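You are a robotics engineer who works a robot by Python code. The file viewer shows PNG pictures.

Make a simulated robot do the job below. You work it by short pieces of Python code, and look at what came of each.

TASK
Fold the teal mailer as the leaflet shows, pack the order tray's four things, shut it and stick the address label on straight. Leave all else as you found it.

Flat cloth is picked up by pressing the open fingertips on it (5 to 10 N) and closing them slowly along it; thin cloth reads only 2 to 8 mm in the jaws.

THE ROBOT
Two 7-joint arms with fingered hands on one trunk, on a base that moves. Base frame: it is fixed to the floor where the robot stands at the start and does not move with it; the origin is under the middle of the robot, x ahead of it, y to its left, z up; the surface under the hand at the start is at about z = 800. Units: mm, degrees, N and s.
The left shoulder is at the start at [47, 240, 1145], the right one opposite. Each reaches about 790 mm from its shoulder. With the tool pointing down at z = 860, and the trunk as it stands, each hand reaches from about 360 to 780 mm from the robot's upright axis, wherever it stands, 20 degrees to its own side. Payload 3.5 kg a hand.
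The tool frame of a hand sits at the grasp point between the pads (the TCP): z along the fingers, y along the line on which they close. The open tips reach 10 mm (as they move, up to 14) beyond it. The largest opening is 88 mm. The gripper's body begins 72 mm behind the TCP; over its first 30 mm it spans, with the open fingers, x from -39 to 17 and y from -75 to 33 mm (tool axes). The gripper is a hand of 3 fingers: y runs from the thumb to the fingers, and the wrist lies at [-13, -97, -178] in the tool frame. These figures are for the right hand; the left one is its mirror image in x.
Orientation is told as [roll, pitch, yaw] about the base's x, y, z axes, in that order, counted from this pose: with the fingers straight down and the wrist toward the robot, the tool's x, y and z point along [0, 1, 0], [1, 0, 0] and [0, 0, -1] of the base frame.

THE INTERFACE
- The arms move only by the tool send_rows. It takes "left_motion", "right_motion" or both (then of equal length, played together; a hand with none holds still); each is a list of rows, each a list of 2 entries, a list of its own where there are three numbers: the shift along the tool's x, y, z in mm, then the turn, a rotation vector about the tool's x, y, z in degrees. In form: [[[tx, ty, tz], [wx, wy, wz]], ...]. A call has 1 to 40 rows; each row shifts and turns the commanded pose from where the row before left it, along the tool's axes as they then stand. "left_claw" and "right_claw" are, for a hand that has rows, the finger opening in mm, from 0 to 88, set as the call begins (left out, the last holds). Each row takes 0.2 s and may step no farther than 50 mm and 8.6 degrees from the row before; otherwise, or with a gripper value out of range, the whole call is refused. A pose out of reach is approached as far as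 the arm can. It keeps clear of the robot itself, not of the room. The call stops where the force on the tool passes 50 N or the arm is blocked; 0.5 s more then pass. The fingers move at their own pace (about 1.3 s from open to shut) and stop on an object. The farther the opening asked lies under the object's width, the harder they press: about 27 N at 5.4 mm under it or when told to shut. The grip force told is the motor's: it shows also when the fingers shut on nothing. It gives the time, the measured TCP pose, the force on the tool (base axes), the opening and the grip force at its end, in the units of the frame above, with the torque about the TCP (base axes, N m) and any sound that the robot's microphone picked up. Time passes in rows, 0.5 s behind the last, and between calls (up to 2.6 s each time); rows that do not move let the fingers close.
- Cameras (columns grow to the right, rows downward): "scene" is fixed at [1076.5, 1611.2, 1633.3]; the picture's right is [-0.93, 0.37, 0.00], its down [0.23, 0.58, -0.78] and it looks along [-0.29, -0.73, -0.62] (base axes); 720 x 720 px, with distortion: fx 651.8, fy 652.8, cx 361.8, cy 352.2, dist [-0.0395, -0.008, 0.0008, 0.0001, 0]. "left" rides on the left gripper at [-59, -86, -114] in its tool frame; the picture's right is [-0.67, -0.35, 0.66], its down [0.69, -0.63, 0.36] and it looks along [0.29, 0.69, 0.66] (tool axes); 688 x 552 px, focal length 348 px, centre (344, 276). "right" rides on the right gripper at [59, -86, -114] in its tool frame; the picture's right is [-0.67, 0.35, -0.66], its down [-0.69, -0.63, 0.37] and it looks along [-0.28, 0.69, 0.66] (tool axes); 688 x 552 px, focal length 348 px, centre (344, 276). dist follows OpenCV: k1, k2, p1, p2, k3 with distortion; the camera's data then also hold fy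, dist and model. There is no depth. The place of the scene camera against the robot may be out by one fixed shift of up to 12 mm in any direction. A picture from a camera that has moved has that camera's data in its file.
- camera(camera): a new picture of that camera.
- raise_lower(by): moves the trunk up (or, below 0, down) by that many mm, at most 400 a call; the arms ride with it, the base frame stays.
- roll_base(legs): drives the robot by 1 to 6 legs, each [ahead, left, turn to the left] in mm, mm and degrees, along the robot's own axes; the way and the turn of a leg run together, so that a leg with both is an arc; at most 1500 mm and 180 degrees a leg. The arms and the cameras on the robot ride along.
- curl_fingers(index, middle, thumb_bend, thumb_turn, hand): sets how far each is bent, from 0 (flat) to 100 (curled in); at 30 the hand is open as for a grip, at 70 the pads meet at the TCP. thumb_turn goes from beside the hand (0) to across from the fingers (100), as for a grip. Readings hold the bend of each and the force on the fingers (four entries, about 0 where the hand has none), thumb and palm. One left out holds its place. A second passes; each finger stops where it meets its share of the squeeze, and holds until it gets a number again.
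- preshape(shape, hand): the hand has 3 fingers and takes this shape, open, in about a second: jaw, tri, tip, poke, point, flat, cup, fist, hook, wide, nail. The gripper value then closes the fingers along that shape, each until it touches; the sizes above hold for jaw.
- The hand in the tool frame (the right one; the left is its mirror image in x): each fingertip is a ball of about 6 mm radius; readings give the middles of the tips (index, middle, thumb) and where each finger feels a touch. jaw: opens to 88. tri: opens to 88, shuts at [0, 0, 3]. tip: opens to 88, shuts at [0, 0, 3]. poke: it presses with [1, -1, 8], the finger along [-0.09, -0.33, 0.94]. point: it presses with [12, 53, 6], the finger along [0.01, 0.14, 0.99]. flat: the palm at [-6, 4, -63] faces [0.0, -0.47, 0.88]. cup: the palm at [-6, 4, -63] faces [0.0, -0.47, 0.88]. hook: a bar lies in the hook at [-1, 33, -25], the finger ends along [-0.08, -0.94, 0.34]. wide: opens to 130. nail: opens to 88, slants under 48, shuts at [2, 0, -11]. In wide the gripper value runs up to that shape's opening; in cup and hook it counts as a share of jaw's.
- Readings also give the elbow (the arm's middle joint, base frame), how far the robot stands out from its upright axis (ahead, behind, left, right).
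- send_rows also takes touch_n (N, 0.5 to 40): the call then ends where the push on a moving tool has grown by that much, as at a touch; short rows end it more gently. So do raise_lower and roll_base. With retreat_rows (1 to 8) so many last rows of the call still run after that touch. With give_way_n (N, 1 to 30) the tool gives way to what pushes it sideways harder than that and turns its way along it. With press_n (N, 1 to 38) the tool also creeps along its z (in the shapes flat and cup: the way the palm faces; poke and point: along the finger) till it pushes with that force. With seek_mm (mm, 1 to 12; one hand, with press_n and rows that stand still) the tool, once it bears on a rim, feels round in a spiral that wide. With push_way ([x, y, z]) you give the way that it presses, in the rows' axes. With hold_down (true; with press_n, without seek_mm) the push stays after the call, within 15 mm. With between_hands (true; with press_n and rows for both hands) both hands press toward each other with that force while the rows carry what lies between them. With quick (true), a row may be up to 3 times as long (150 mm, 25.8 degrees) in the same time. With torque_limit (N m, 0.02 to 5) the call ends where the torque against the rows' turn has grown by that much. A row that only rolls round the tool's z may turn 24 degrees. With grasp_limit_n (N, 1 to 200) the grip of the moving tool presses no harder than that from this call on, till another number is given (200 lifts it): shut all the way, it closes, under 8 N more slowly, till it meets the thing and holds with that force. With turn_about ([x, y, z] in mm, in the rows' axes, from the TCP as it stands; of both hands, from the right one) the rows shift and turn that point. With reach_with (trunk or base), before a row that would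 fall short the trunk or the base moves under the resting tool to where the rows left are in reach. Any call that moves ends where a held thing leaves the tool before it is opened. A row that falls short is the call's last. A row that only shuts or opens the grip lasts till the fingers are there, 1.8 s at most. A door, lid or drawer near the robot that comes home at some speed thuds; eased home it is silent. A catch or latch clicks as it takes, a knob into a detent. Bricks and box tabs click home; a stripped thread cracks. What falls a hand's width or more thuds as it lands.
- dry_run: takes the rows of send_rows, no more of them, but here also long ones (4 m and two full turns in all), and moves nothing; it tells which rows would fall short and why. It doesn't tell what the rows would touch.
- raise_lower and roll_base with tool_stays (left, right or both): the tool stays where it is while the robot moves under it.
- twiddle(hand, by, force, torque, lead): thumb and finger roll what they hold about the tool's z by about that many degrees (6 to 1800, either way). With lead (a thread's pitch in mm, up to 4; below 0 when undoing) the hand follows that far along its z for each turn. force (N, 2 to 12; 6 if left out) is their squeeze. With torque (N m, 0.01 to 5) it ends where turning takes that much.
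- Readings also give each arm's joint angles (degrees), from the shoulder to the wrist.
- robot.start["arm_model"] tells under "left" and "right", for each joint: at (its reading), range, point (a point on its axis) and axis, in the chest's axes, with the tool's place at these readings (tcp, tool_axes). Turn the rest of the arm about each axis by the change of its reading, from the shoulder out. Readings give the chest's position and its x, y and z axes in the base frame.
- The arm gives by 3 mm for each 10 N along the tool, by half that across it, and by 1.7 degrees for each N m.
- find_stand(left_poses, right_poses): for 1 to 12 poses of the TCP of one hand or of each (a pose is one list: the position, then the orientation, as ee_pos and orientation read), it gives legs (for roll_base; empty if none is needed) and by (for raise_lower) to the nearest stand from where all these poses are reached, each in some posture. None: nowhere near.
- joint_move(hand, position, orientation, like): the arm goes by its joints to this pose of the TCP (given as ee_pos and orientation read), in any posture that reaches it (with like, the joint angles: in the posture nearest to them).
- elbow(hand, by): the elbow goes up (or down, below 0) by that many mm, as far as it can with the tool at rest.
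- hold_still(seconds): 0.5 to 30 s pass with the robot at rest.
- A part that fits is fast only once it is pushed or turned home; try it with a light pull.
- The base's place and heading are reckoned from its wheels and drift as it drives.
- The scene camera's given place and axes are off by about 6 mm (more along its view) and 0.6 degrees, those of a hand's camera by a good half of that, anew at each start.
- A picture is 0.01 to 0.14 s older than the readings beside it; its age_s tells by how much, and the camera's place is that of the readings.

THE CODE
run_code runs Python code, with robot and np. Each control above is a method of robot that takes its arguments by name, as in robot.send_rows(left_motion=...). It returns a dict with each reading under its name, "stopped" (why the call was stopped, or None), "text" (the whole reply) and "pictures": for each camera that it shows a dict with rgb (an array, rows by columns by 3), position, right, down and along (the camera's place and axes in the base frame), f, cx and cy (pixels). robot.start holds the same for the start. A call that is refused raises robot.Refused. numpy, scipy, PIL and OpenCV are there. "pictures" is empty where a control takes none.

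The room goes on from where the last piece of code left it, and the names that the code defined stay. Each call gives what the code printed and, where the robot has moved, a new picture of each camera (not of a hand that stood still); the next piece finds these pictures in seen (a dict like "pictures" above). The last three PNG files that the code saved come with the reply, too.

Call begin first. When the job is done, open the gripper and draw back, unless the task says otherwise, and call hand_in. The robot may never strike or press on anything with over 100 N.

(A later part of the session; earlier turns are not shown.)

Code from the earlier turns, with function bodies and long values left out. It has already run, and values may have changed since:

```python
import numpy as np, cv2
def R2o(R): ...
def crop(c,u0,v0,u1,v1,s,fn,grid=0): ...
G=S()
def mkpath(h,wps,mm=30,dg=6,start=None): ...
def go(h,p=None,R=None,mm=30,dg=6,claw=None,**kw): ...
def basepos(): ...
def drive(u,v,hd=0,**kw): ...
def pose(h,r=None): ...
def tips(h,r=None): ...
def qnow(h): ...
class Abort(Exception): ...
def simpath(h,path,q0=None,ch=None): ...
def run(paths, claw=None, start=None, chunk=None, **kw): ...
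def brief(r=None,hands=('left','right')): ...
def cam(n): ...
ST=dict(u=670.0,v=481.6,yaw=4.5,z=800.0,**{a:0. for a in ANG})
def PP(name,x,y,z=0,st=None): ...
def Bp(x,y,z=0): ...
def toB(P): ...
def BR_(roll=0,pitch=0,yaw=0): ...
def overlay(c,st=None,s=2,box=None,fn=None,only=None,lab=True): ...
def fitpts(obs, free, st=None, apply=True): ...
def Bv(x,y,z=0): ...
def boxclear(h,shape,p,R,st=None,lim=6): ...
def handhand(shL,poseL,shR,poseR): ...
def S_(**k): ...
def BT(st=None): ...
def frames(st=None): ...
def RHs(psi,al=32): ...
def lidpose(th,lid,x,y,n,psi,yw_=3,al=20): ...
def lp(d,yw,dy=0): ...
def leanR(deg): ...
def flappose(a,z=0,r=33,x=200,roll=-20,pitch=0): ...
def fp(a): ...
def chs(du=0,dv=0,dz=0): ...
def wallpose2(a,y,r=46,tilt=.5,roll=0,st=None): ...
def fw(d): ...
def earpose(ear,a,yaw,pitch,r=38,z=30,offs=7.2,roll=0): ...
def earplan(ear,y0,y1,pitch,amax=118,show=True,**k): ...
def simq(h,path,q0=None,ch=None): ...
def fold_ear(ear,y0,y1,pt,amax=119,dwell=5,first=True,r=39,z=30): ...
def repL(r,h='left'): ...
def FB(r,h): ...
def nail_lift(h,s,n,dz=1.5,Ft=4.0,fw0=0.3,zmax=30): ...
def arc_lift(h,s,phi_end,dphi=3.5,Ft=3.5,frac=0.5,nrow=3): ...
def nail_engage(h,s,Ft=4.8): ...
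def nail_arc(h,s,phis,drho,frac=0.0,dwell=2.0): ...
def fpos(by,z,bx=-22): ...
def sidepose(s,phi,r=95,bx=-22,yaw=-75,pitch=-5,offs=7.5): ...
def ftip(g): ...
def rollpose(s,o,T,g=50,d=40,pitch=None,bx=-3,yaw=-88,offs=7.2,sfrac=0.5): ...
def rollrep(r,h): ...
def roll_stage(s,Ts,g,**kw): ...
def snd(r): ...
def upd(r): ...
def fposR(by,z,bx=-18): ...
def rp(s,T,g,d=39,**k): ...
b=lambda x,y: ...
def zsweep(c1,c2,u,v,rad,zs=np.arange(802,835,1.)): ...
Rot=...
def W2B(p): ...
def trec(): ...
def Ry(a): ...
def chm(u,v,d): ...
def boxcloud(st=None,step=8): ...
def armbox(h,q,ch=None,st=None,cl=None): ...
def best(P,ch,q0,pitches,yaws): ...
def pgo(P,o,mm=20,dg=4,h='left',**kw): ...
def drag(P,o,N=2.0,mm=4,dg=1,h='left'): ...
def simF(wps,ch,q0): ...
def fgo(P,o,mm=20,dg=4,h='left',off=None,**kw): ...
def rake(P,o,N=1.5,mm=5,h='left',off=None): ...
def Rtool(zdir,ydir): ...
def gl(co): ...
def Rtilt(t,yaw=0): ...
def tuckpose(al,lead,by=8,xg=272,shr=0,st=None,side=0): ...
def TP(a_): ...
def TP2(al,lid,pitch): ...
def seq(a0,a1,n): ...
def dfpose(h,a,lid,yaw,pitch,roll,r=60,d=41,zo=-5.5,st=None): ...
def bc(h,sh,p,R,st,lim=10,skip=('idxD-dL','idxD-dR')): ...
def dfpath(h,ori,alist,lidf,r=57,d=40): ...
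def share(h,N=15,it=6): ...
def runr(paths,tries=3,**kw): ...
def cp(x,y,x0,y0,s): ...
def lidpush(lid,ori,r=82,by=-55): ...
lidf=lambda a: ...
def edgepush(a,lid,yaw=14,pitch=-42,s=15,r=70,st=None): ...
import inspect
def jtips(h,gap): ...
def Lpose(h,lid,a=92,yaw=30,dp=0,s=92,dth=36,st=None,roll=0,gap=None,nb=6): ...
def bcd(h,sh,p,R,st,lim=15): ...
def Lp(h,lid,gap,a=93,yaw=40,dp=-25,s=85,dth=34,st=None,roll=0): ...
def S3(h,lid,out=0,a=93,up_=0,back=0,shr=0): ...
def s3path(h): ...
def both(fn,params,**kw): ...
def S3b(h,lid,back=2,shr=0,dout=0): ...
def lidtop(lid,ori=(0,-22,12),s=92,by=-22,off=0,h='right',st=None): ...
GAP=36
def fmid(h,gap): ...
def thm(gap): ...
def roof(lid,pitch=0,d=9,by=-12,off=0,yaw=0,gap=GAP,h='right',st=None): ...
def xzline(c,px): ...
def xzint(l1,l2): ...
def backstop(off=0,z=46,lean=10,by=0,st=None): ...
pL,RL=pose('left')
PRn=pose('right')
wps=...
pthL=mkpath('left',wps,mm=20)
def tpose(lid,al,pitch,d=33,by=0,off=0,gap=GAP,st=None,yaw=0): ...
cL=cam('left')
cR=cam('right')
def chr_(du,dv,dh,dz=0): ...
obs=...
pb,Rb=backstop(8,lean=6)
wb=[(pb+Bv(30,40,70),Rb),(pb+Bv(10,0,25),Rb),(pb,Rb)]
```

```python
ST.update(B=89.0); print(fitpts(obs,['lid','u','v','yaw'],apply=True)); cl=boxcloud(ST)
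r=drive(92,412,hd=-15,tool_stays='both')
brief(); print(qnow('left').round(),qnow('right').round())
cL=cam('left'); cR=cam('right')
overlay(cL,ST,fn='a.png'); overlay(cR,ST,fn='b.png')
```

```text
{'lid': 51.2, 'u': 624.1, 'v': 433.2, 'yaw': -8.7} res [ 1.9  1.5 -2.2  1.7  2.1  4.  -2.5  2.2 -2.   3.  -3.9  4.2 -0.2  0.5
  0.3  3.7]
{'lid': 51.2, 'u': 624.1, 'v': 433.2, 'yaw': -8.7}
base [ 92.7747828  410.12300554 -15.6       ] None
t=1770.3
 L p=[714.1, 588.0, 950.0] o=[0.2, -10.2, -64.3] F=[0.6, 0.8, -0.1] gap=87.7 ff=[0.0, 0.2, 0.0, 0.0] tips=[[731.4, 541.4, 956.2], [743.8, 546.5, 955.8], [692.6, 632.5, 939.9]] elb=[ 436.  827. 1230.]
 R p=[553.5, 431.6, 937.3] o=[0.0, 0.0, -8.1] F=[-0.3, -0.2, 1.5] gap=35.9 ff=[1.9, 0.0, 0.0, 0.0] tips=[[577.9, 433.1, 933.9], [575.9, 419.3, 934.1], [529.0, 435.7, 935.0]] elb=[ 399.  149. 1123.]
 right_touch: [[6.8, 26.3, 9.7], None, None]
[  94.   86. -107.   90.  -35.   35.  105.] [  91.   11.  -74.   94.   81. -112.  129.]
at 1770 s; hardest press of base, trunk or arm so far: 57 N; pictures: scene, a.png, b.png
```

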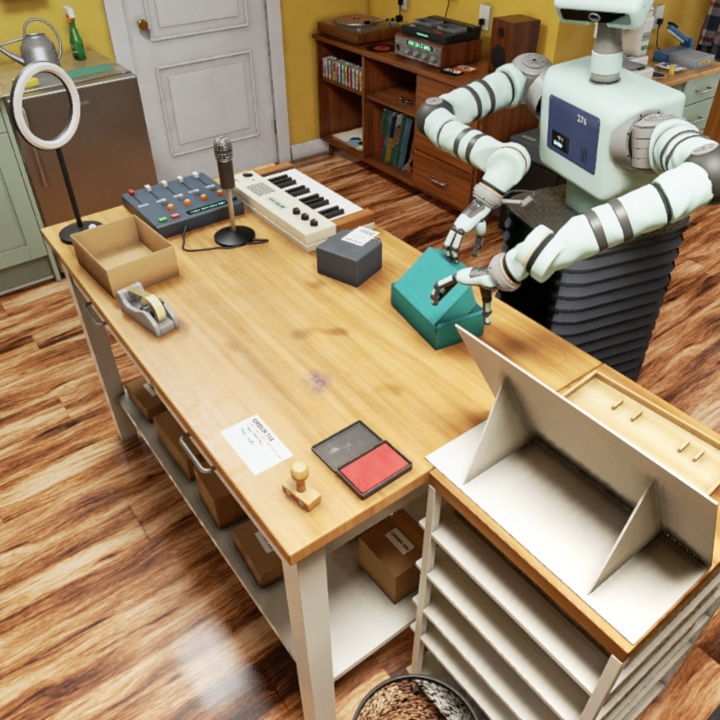

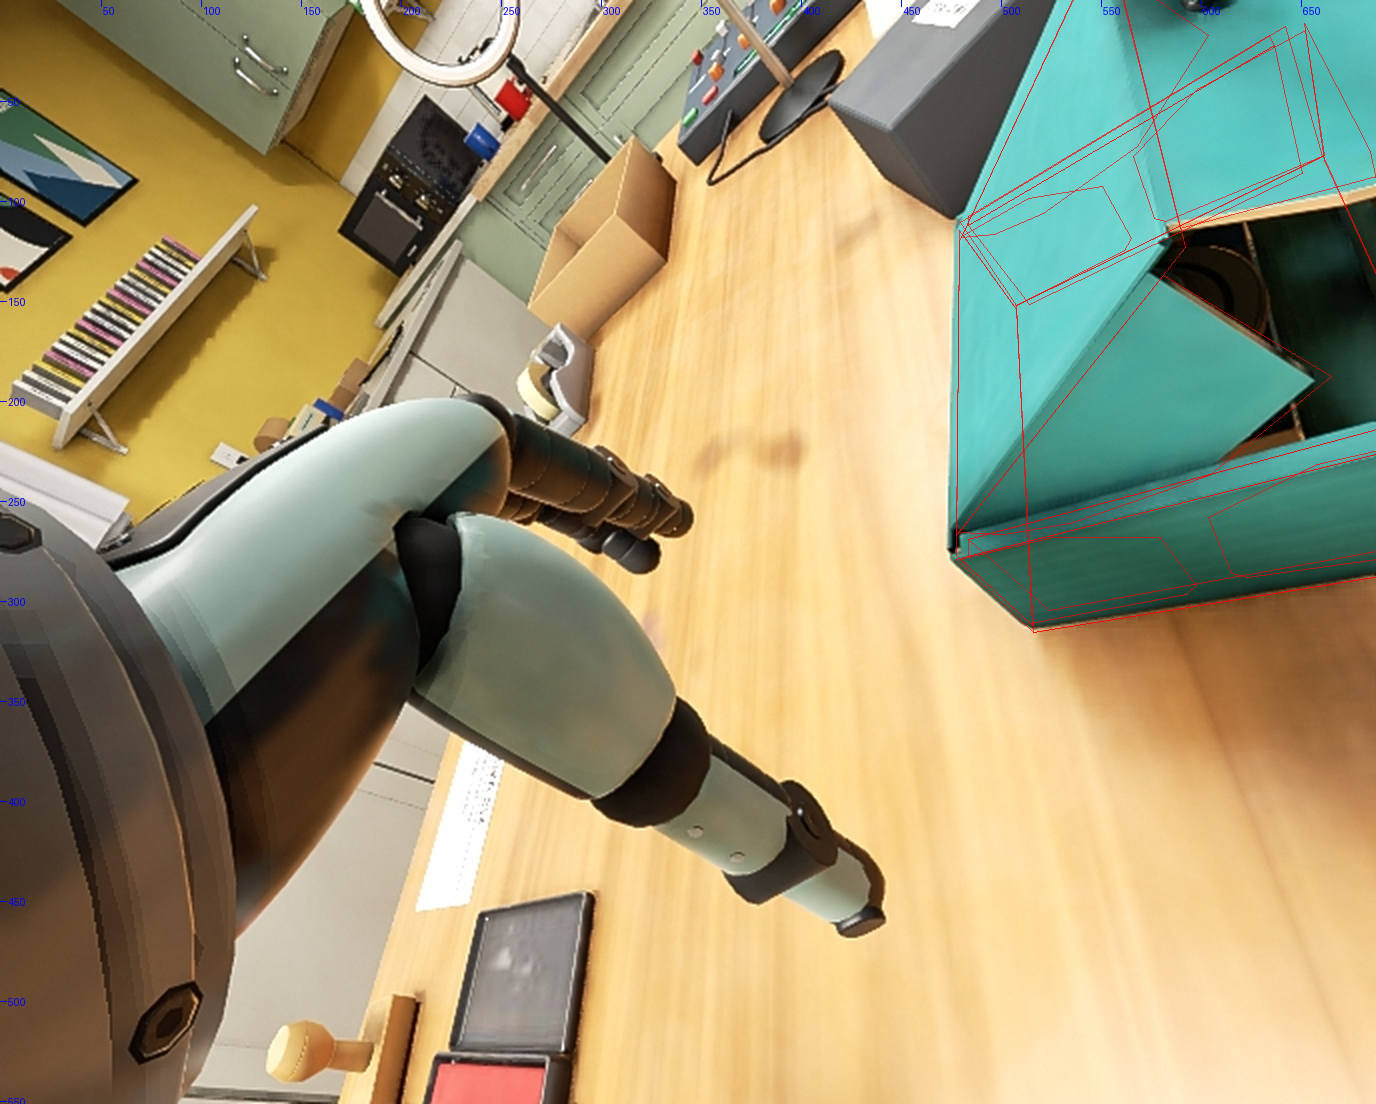

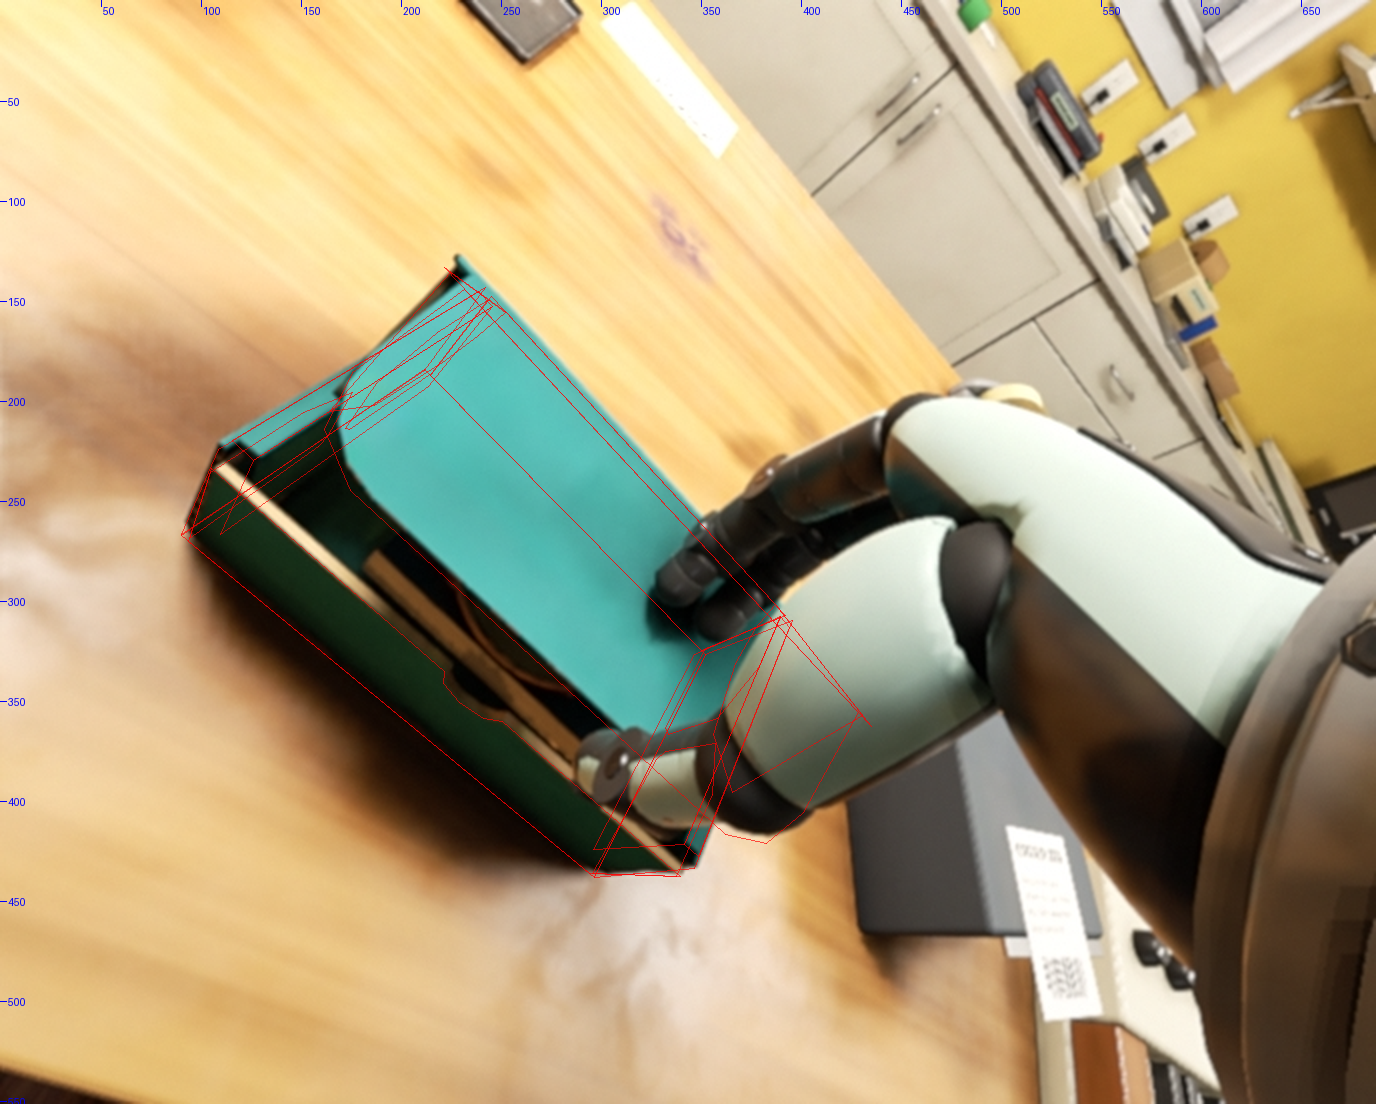

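```python
ST.update(u=625.2,v=432.8,yaw=-8.9,B=88,lid=50.5,tuck=59); cl=boxcloud(ST)
pb,Rb=backstop(8,lean=7,z=44)
wb=[(pb+Bv(30,50,75),Rb),(pb+Bv(12,0,30),Rb),(pb,Rb)]
pthL=mkpath('left',wb,mm=18); PRn=pose('right')
print(simpath('left',pthL)); print([(bc('left','jaw88',a,b_,ST,30,skip=()),handhand('jaw88',(a,b_),'jaw36',PRn)) for a,b_ in pthL])
try:
    runr({'left':pthL})
except Abort as e: print('ABORT',e)
brief()
print([toB(t).round(1) for t in tips('left')])
cL=cam('left')
overlay(cL,ST,fn='a.png'); crop(cam('scene'),330,180,560,400,4,'c.png')
```

```text
{'clear': (108, 'palm', 'table'), 'err': 0.1, 'margin': 40, 'elbow_z': 1145, 'q': array([  89.,   44., -106.,   54.,  -42.,   64.,   84.])}
[(30, 'cam/cam:161'), (30, 'idxD/midP:160'), (30, 'idxM/midP:152'), (30, 'idxM/midP:146'), (30, 'idxM/midP:141'), (30, 'idxP/midP:138'), (30, 'idxP/midP:136'), (30, 'idxP/midP:136'), (30, 'idxP/midP:130'), (30, 'cam/idxP:123'), (30, 'cam/idxP:110'), (24.0, 'cam/idxP:97'), (13.0, 'cam/idxP:94'), (7.0, 'cam/idxP:91')]
t=1775.1
 L p=[702.5, 420.5, 845.8] o=[-7.1, 0.6, -96.1] F=[-0.4, 0.8, -0.2] gap=87.7 ff=[0.0, 0.0, 0.1, 0.1] tips=[[692.4, 371.5, 843.3], [705.4, 369.4, 841.0], [707.7, 470.7, 845.1]] elb=[ 525.  653. 1145.]
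 R p=[553.4, 431.6, 937.3] o=[0.0, 0.0, -8.1] F=[-0.9, -0.9, 1.6] gap=35.6 ff=[2.0, 0.1, 0.0, 0.0] tips=[[578.0, 433.9, 933.6], [575.8, 419.3, 934.1], [528.9, 435.7, 935.0]] elb=[ 399.  151. 1123.]
 right_touch: [[7.2, 25.5, 10.2], None, None]
[array([ 75.8, -50.2,  43.3]), array([ 89.1, -50.2,  41. ]), array([75.7, 50.2, 45.1])]
at 1775 s; hardest press of base, trunk or arm so far: 57 N; pictures: scene, left, a.png, c.png
```

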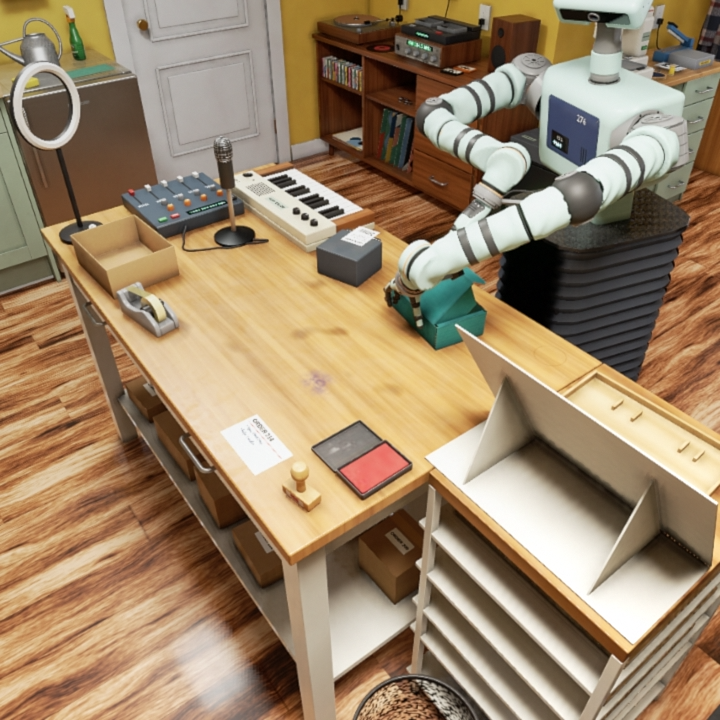

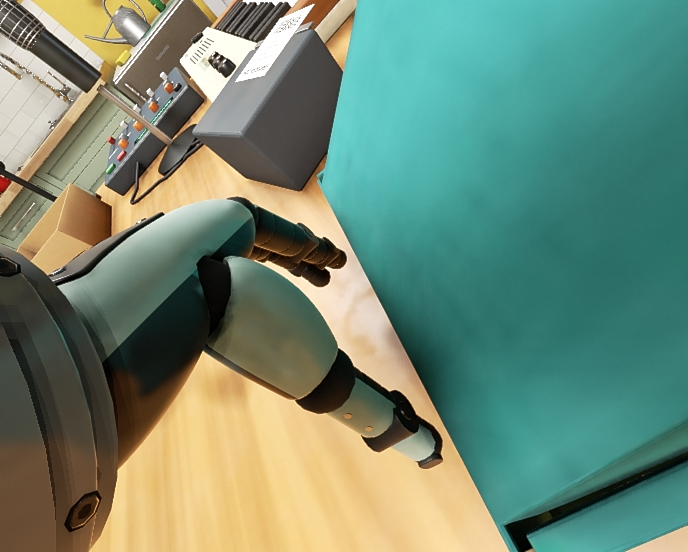

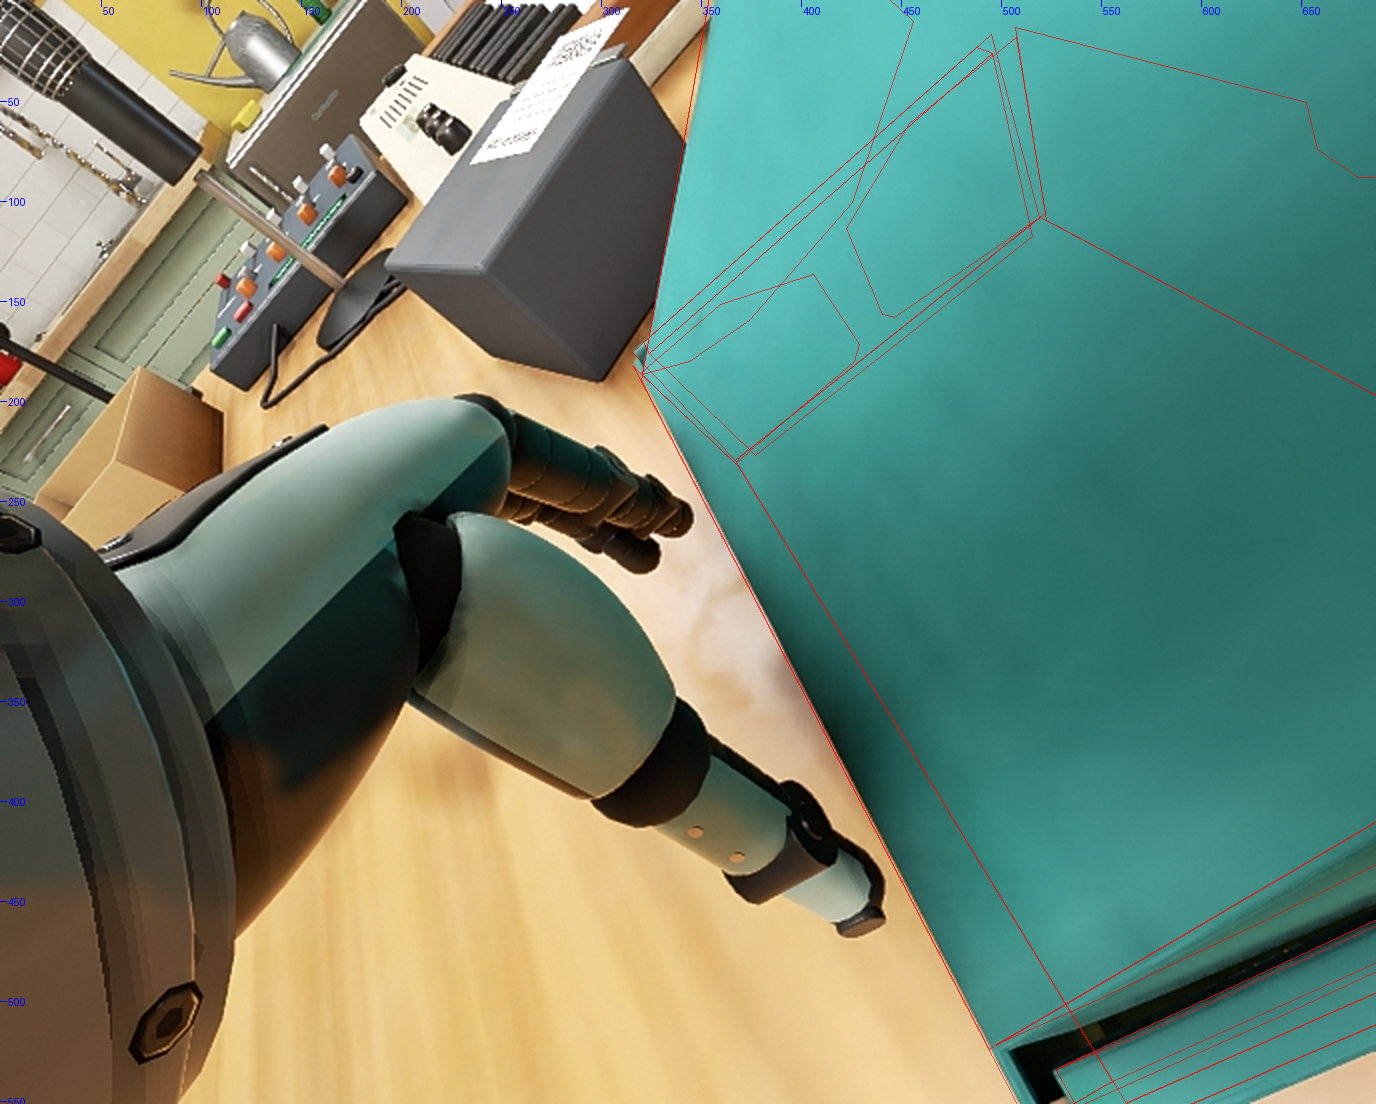

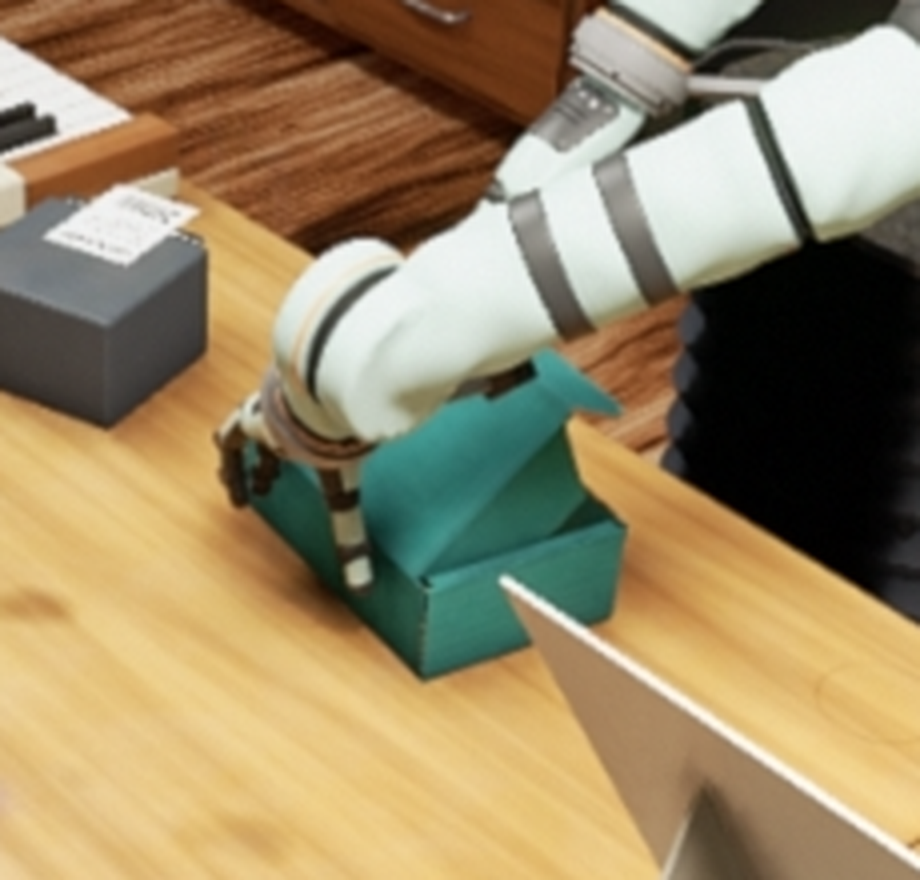

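```python
try:
    for k in range(6):
        pL,RL=pose('left'); go('left',pL+Bv(-(5 if k==0 else 1.5),0,0),RL,mm=2.5)
        ff=G.last['left_finger forces']; print(toB(pose('left')[0]).round(1),ff)
        if max(ff)>0.35: break
    ti=toB(tips('right')[0]); print(ti)
    C=toB(PP('lid',232.5,0,0)); d_=np.hypot(*(ti-C)[[0,2]]); print('d',np.sqrt(d_**2-36))
    dd=float(np.sqrt(d_**2-36))
    p0,R0_=pose('right'); pm,Rm,_=roof(ST['lid'],d=dd,by=-13); print(pm-p0)
    e0=p0-pm
    wps=[(roof(l,d=dd,by=-13,pitch=-(l-50.5)*0.5)[0]+e0,roof(l,pitch=-(l-50.5)*0.5)[1]) for l in np.arange(53,76,2.5)]
    print(boxclear('right','jaw36',*wps[-1],S_(lid=75.5),15), toB(PP('tuck',284.5,0,0,S_(lid=75.5))))
    runr({'right':wps})
except Abort as e: print('ABORT',e)
brief()
cL=cam('left'); cR=cam('right')
overlay(cL,S_(lid=75.5),fn='a.png'); overlay(cR,S_(lid=75.5),fn='b.png'); crop(cam('scene'),330,180,560,400,4,'c.png')
```

```text
[74.2  0.  45.1] [0.0, 0.0, 0.0, 0.0, 0.0, 0.0]
[71.5  0.3 46.1] [0.0, 0.1, 0.1, 0.0, 0.1, 0.0]
[70.   0.8 45.2] [0.1, 0.1, 0.0, 0.0, 0.5, 0.0]
[-47.45218035  -6.15713668 134.2       ]
d 23.06637310016374
[-0.48217202  1.27322288 -2.24730778]
midM-lid:13i midD-lid:13i midD-tuck:1o idxD-tuck:1o midM-tuck:9o [-8.61134197e+01  1.27897692e-13  5.44963510e+01]
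t=1779.4
 L p=[694.5, 423.2, 845.5] o=[-7.1, 0.6, -96.1] F=[0.8, 0.6, 0.4] gap=82.7 ff=[0.0, 0.0, 0.6, 0.0] tips=[[684.3, 374.2, 843.0], [697.4, 372.2, 840.7], [699.7, 473.4, 844.8]] elb=[ 522.  660. 1150.]
 R p=[532.3, 436.0, 879.1] o=[-0.1, -12.6, -8.8] F=[-1.6, 0.6, 2.3] gap=36.5 ff=[0.3, 2.5, 0.1, 0.0] tips=[[556.4, 438.0, 881.3], [554.6, 423.4, 881.2], [508.9, 440.2, 871.4]] elb=[ 389.  160. 1085.]
 left_touch: [None, None, [-5.8, -50.2, 2.1]]
 right_touch: [[5.6, 26.0, 9.6], [-8.9, 38.7, -0.9], None]
at 1779 s; hardest press of base, trunk or arm so far: 57 N; pictures: scene, right, left, a.png, b.png, c.png
```

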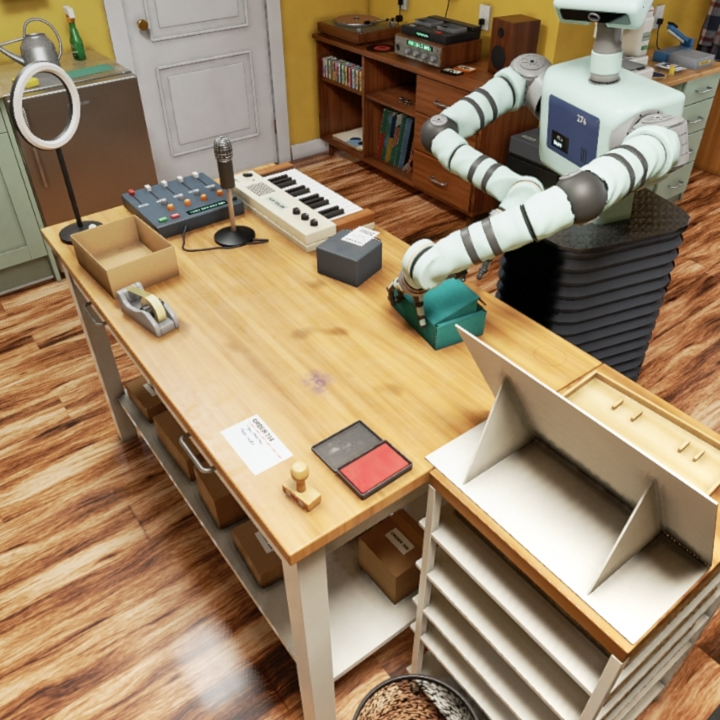

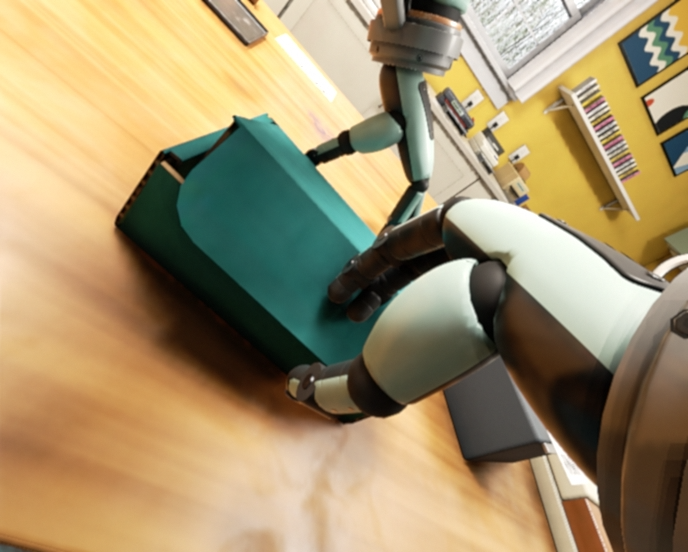

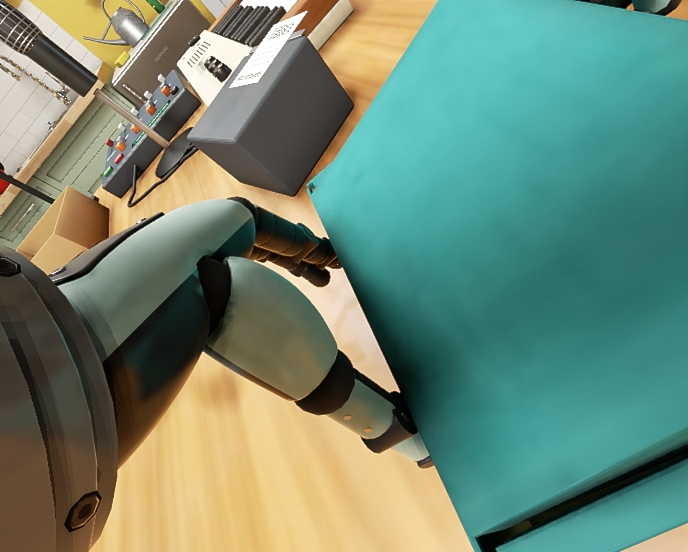

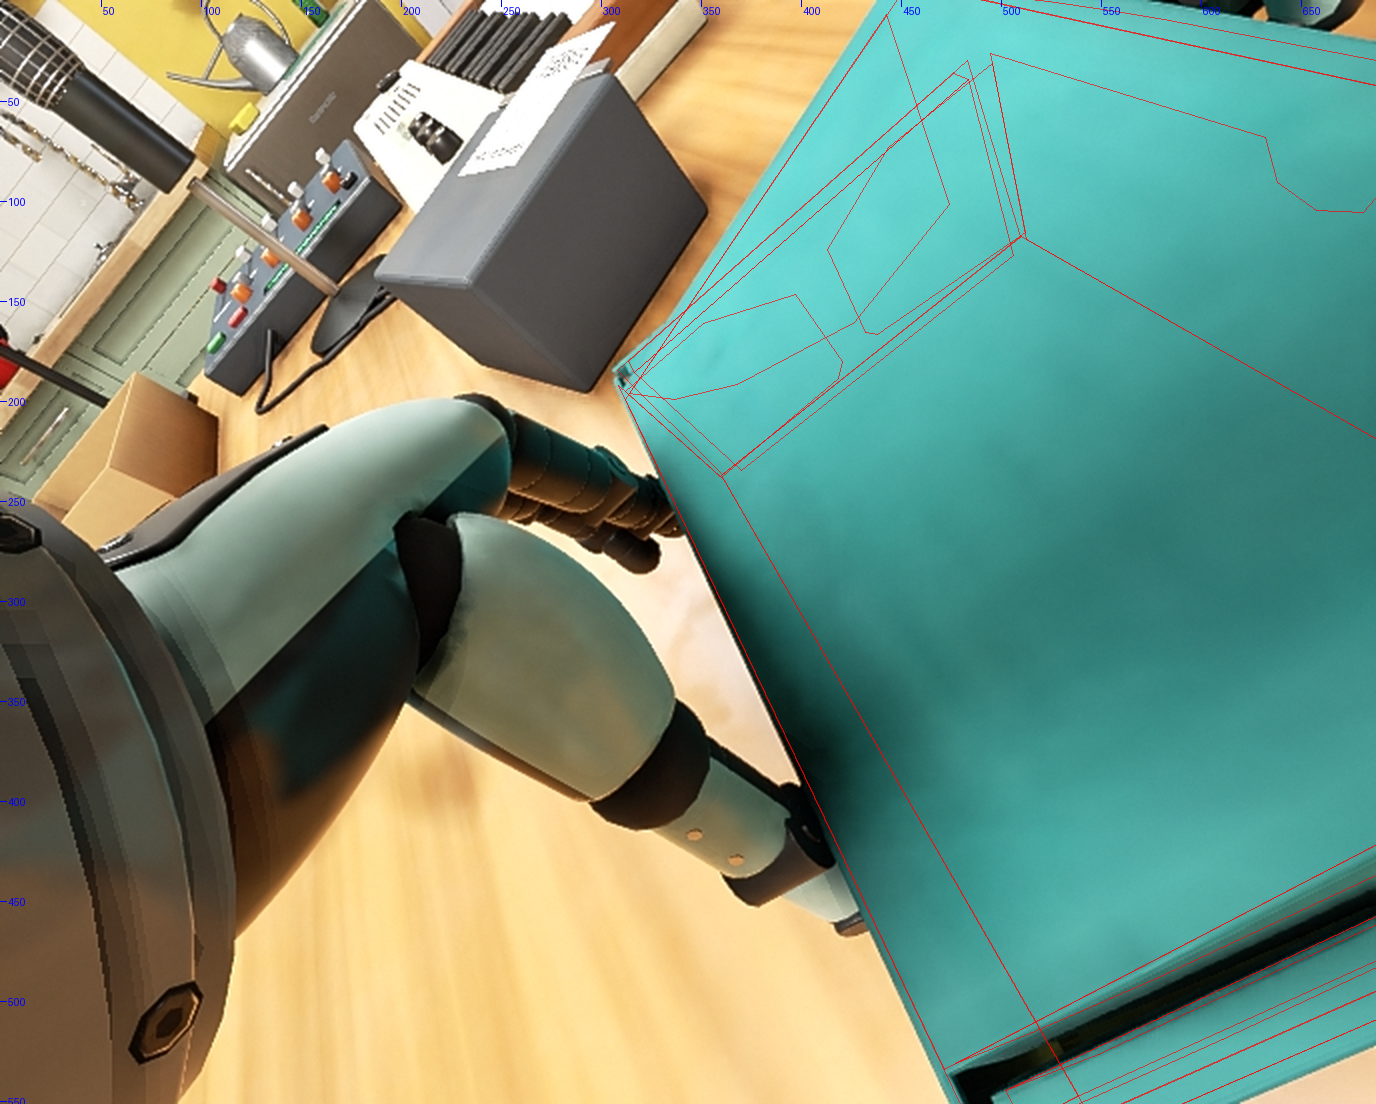

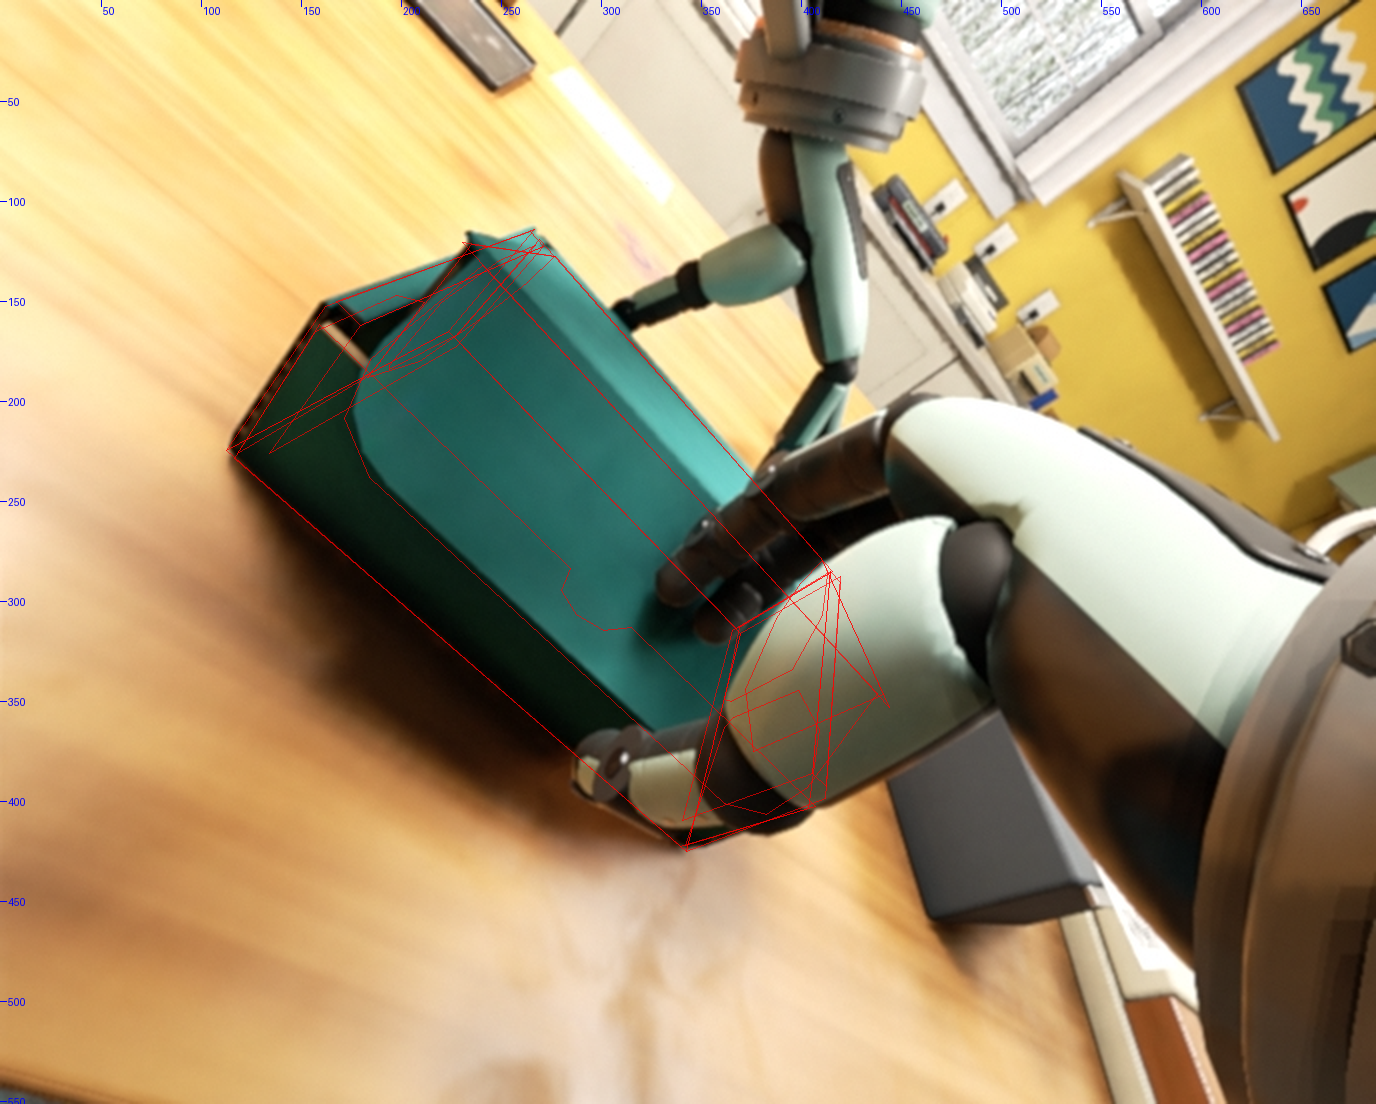

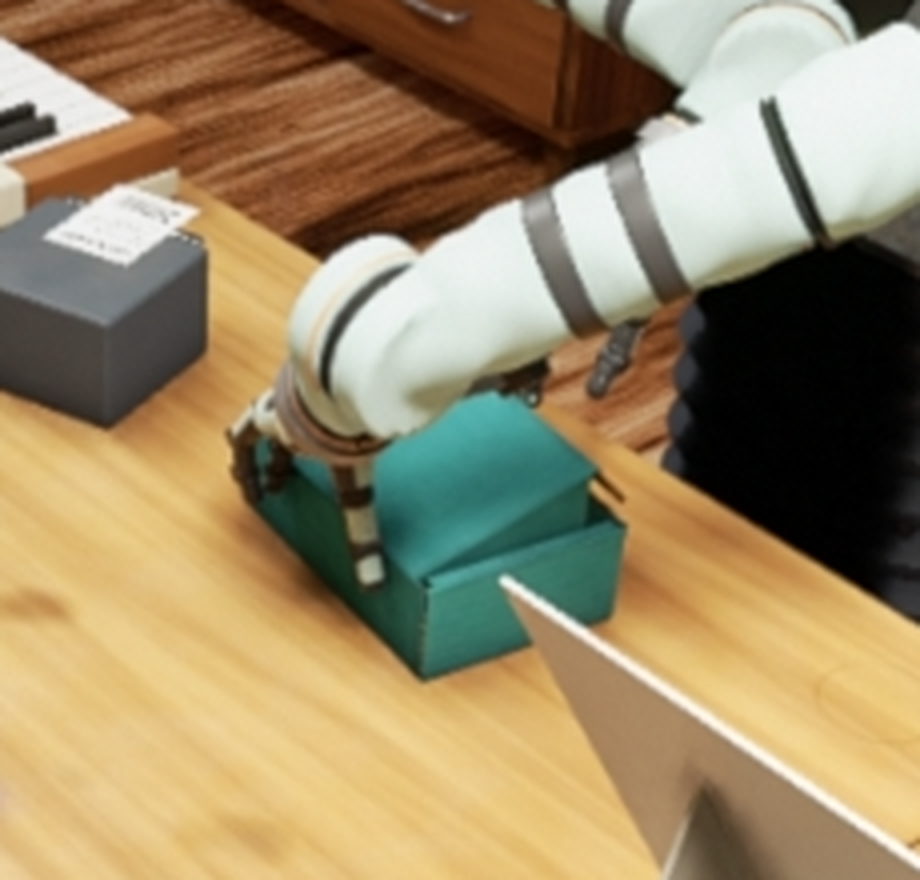

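```python
upd(robot.hold_still(seconds=10)); brief()
try:
    back=[(roof(l,d=dd,by=-13,pitch=-(l-50.5)*0.5)[0]+e0,roof(l,pitch=-(l-50.5)*0.5)[1]) for l in np.arange(72,50,-3)]
    pe,Re=back[-1]
    back+=[(pe+Bv(-2,0,6),Re),(pe+Bv(-4,0,12),Re),(pe+Bv(-6,0,18),Re),(pe+Bv(-8,0,26),Re)]
    runr({'right':back})
except Abort as e: print('ABORT',e)
upd(robot.hold_still(seconds=1.5))
brief()
cL=cam('left'); cR=cam('right')
overlay(cL,S_(lid=52),fn='a.png'); overlay(cR,S_(lid=52),fn='b.png'); crop(cam('scene'),330,180,560,400,4,'c.png')
```

```text
t=1789.4
 L p=[694.6, 423.3, 845.3] o=[-7.1, 0.6, -96.1] F=[1.0, -0.6, 0.0] gap=77.0 ff=[0.1, 0.1, 0.7, 0.0] tips=[[684.4, 374.3, 842.8], [697.5, 372.2, 840.5], [697.9, 469.4, 845.5]] elb=[ 522.  660. 1150.]
 R p=[532.5, 436.3, 879.0] o=[-0.2, -12.5, -8.7] F=[-1.2, 0.9, 1.0] gap=36.2 ff=[0.0, 1.9, 0.1, 0.0] tips=[[556.5, 438.3, 881.1], [554.8, 423.7, 881.1], [509.1, 440.4, 871.4]] elb=[ 389.  160. 1085.]
 left_mean force: [0.95, 0.28, -0.02]
 left_touch: [None, None, [-7.0, -47.0, -0.2]]
 right_mean force: [-1.6, -0.23, 1.43]
 right_touch: [None, [-9.7, 38.5, -1.6], None]
t=1794.0
 L p=[694.7, 423.1, 845.3] o=[-7.1, 0.6, -96.1] F=[-0.1, -0.2, 0.1] gap=77.1 ff=[0.0, 0.1, 0.4, 0.0] tips=[[684.6, 374.2, 842.8], [697.7, 372.1, 840.5], [698.1, 469.2, 845.5]] elb=[ 519.  663. 1152.]
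 R p=[544.1, 431.5, 962.2] o=[0.4, -0.4, -9.1] F=[0.0, 0.0, 0.8] gap=36.2 ff=[0.1, 0.0, 0.0, 0.1] tips=[[568.1, 433.4, 959.4], [566.3, 418.8, 959.1], [519.7, 436.0, 959.7]] elb=[ 396.  149. 1138.]
 left_mean force: [0.48, -0.14, -0.04]
 left_touch: [None, None, [-7.4, -46.1, 0.6]]
 right_mean force: [-0.06, -0.06, -0.14]
at 1796 s; hardest press of base, trunk or arm so far: 57 N; pictures: scene, right, left, a.png, b.png, c.png
```

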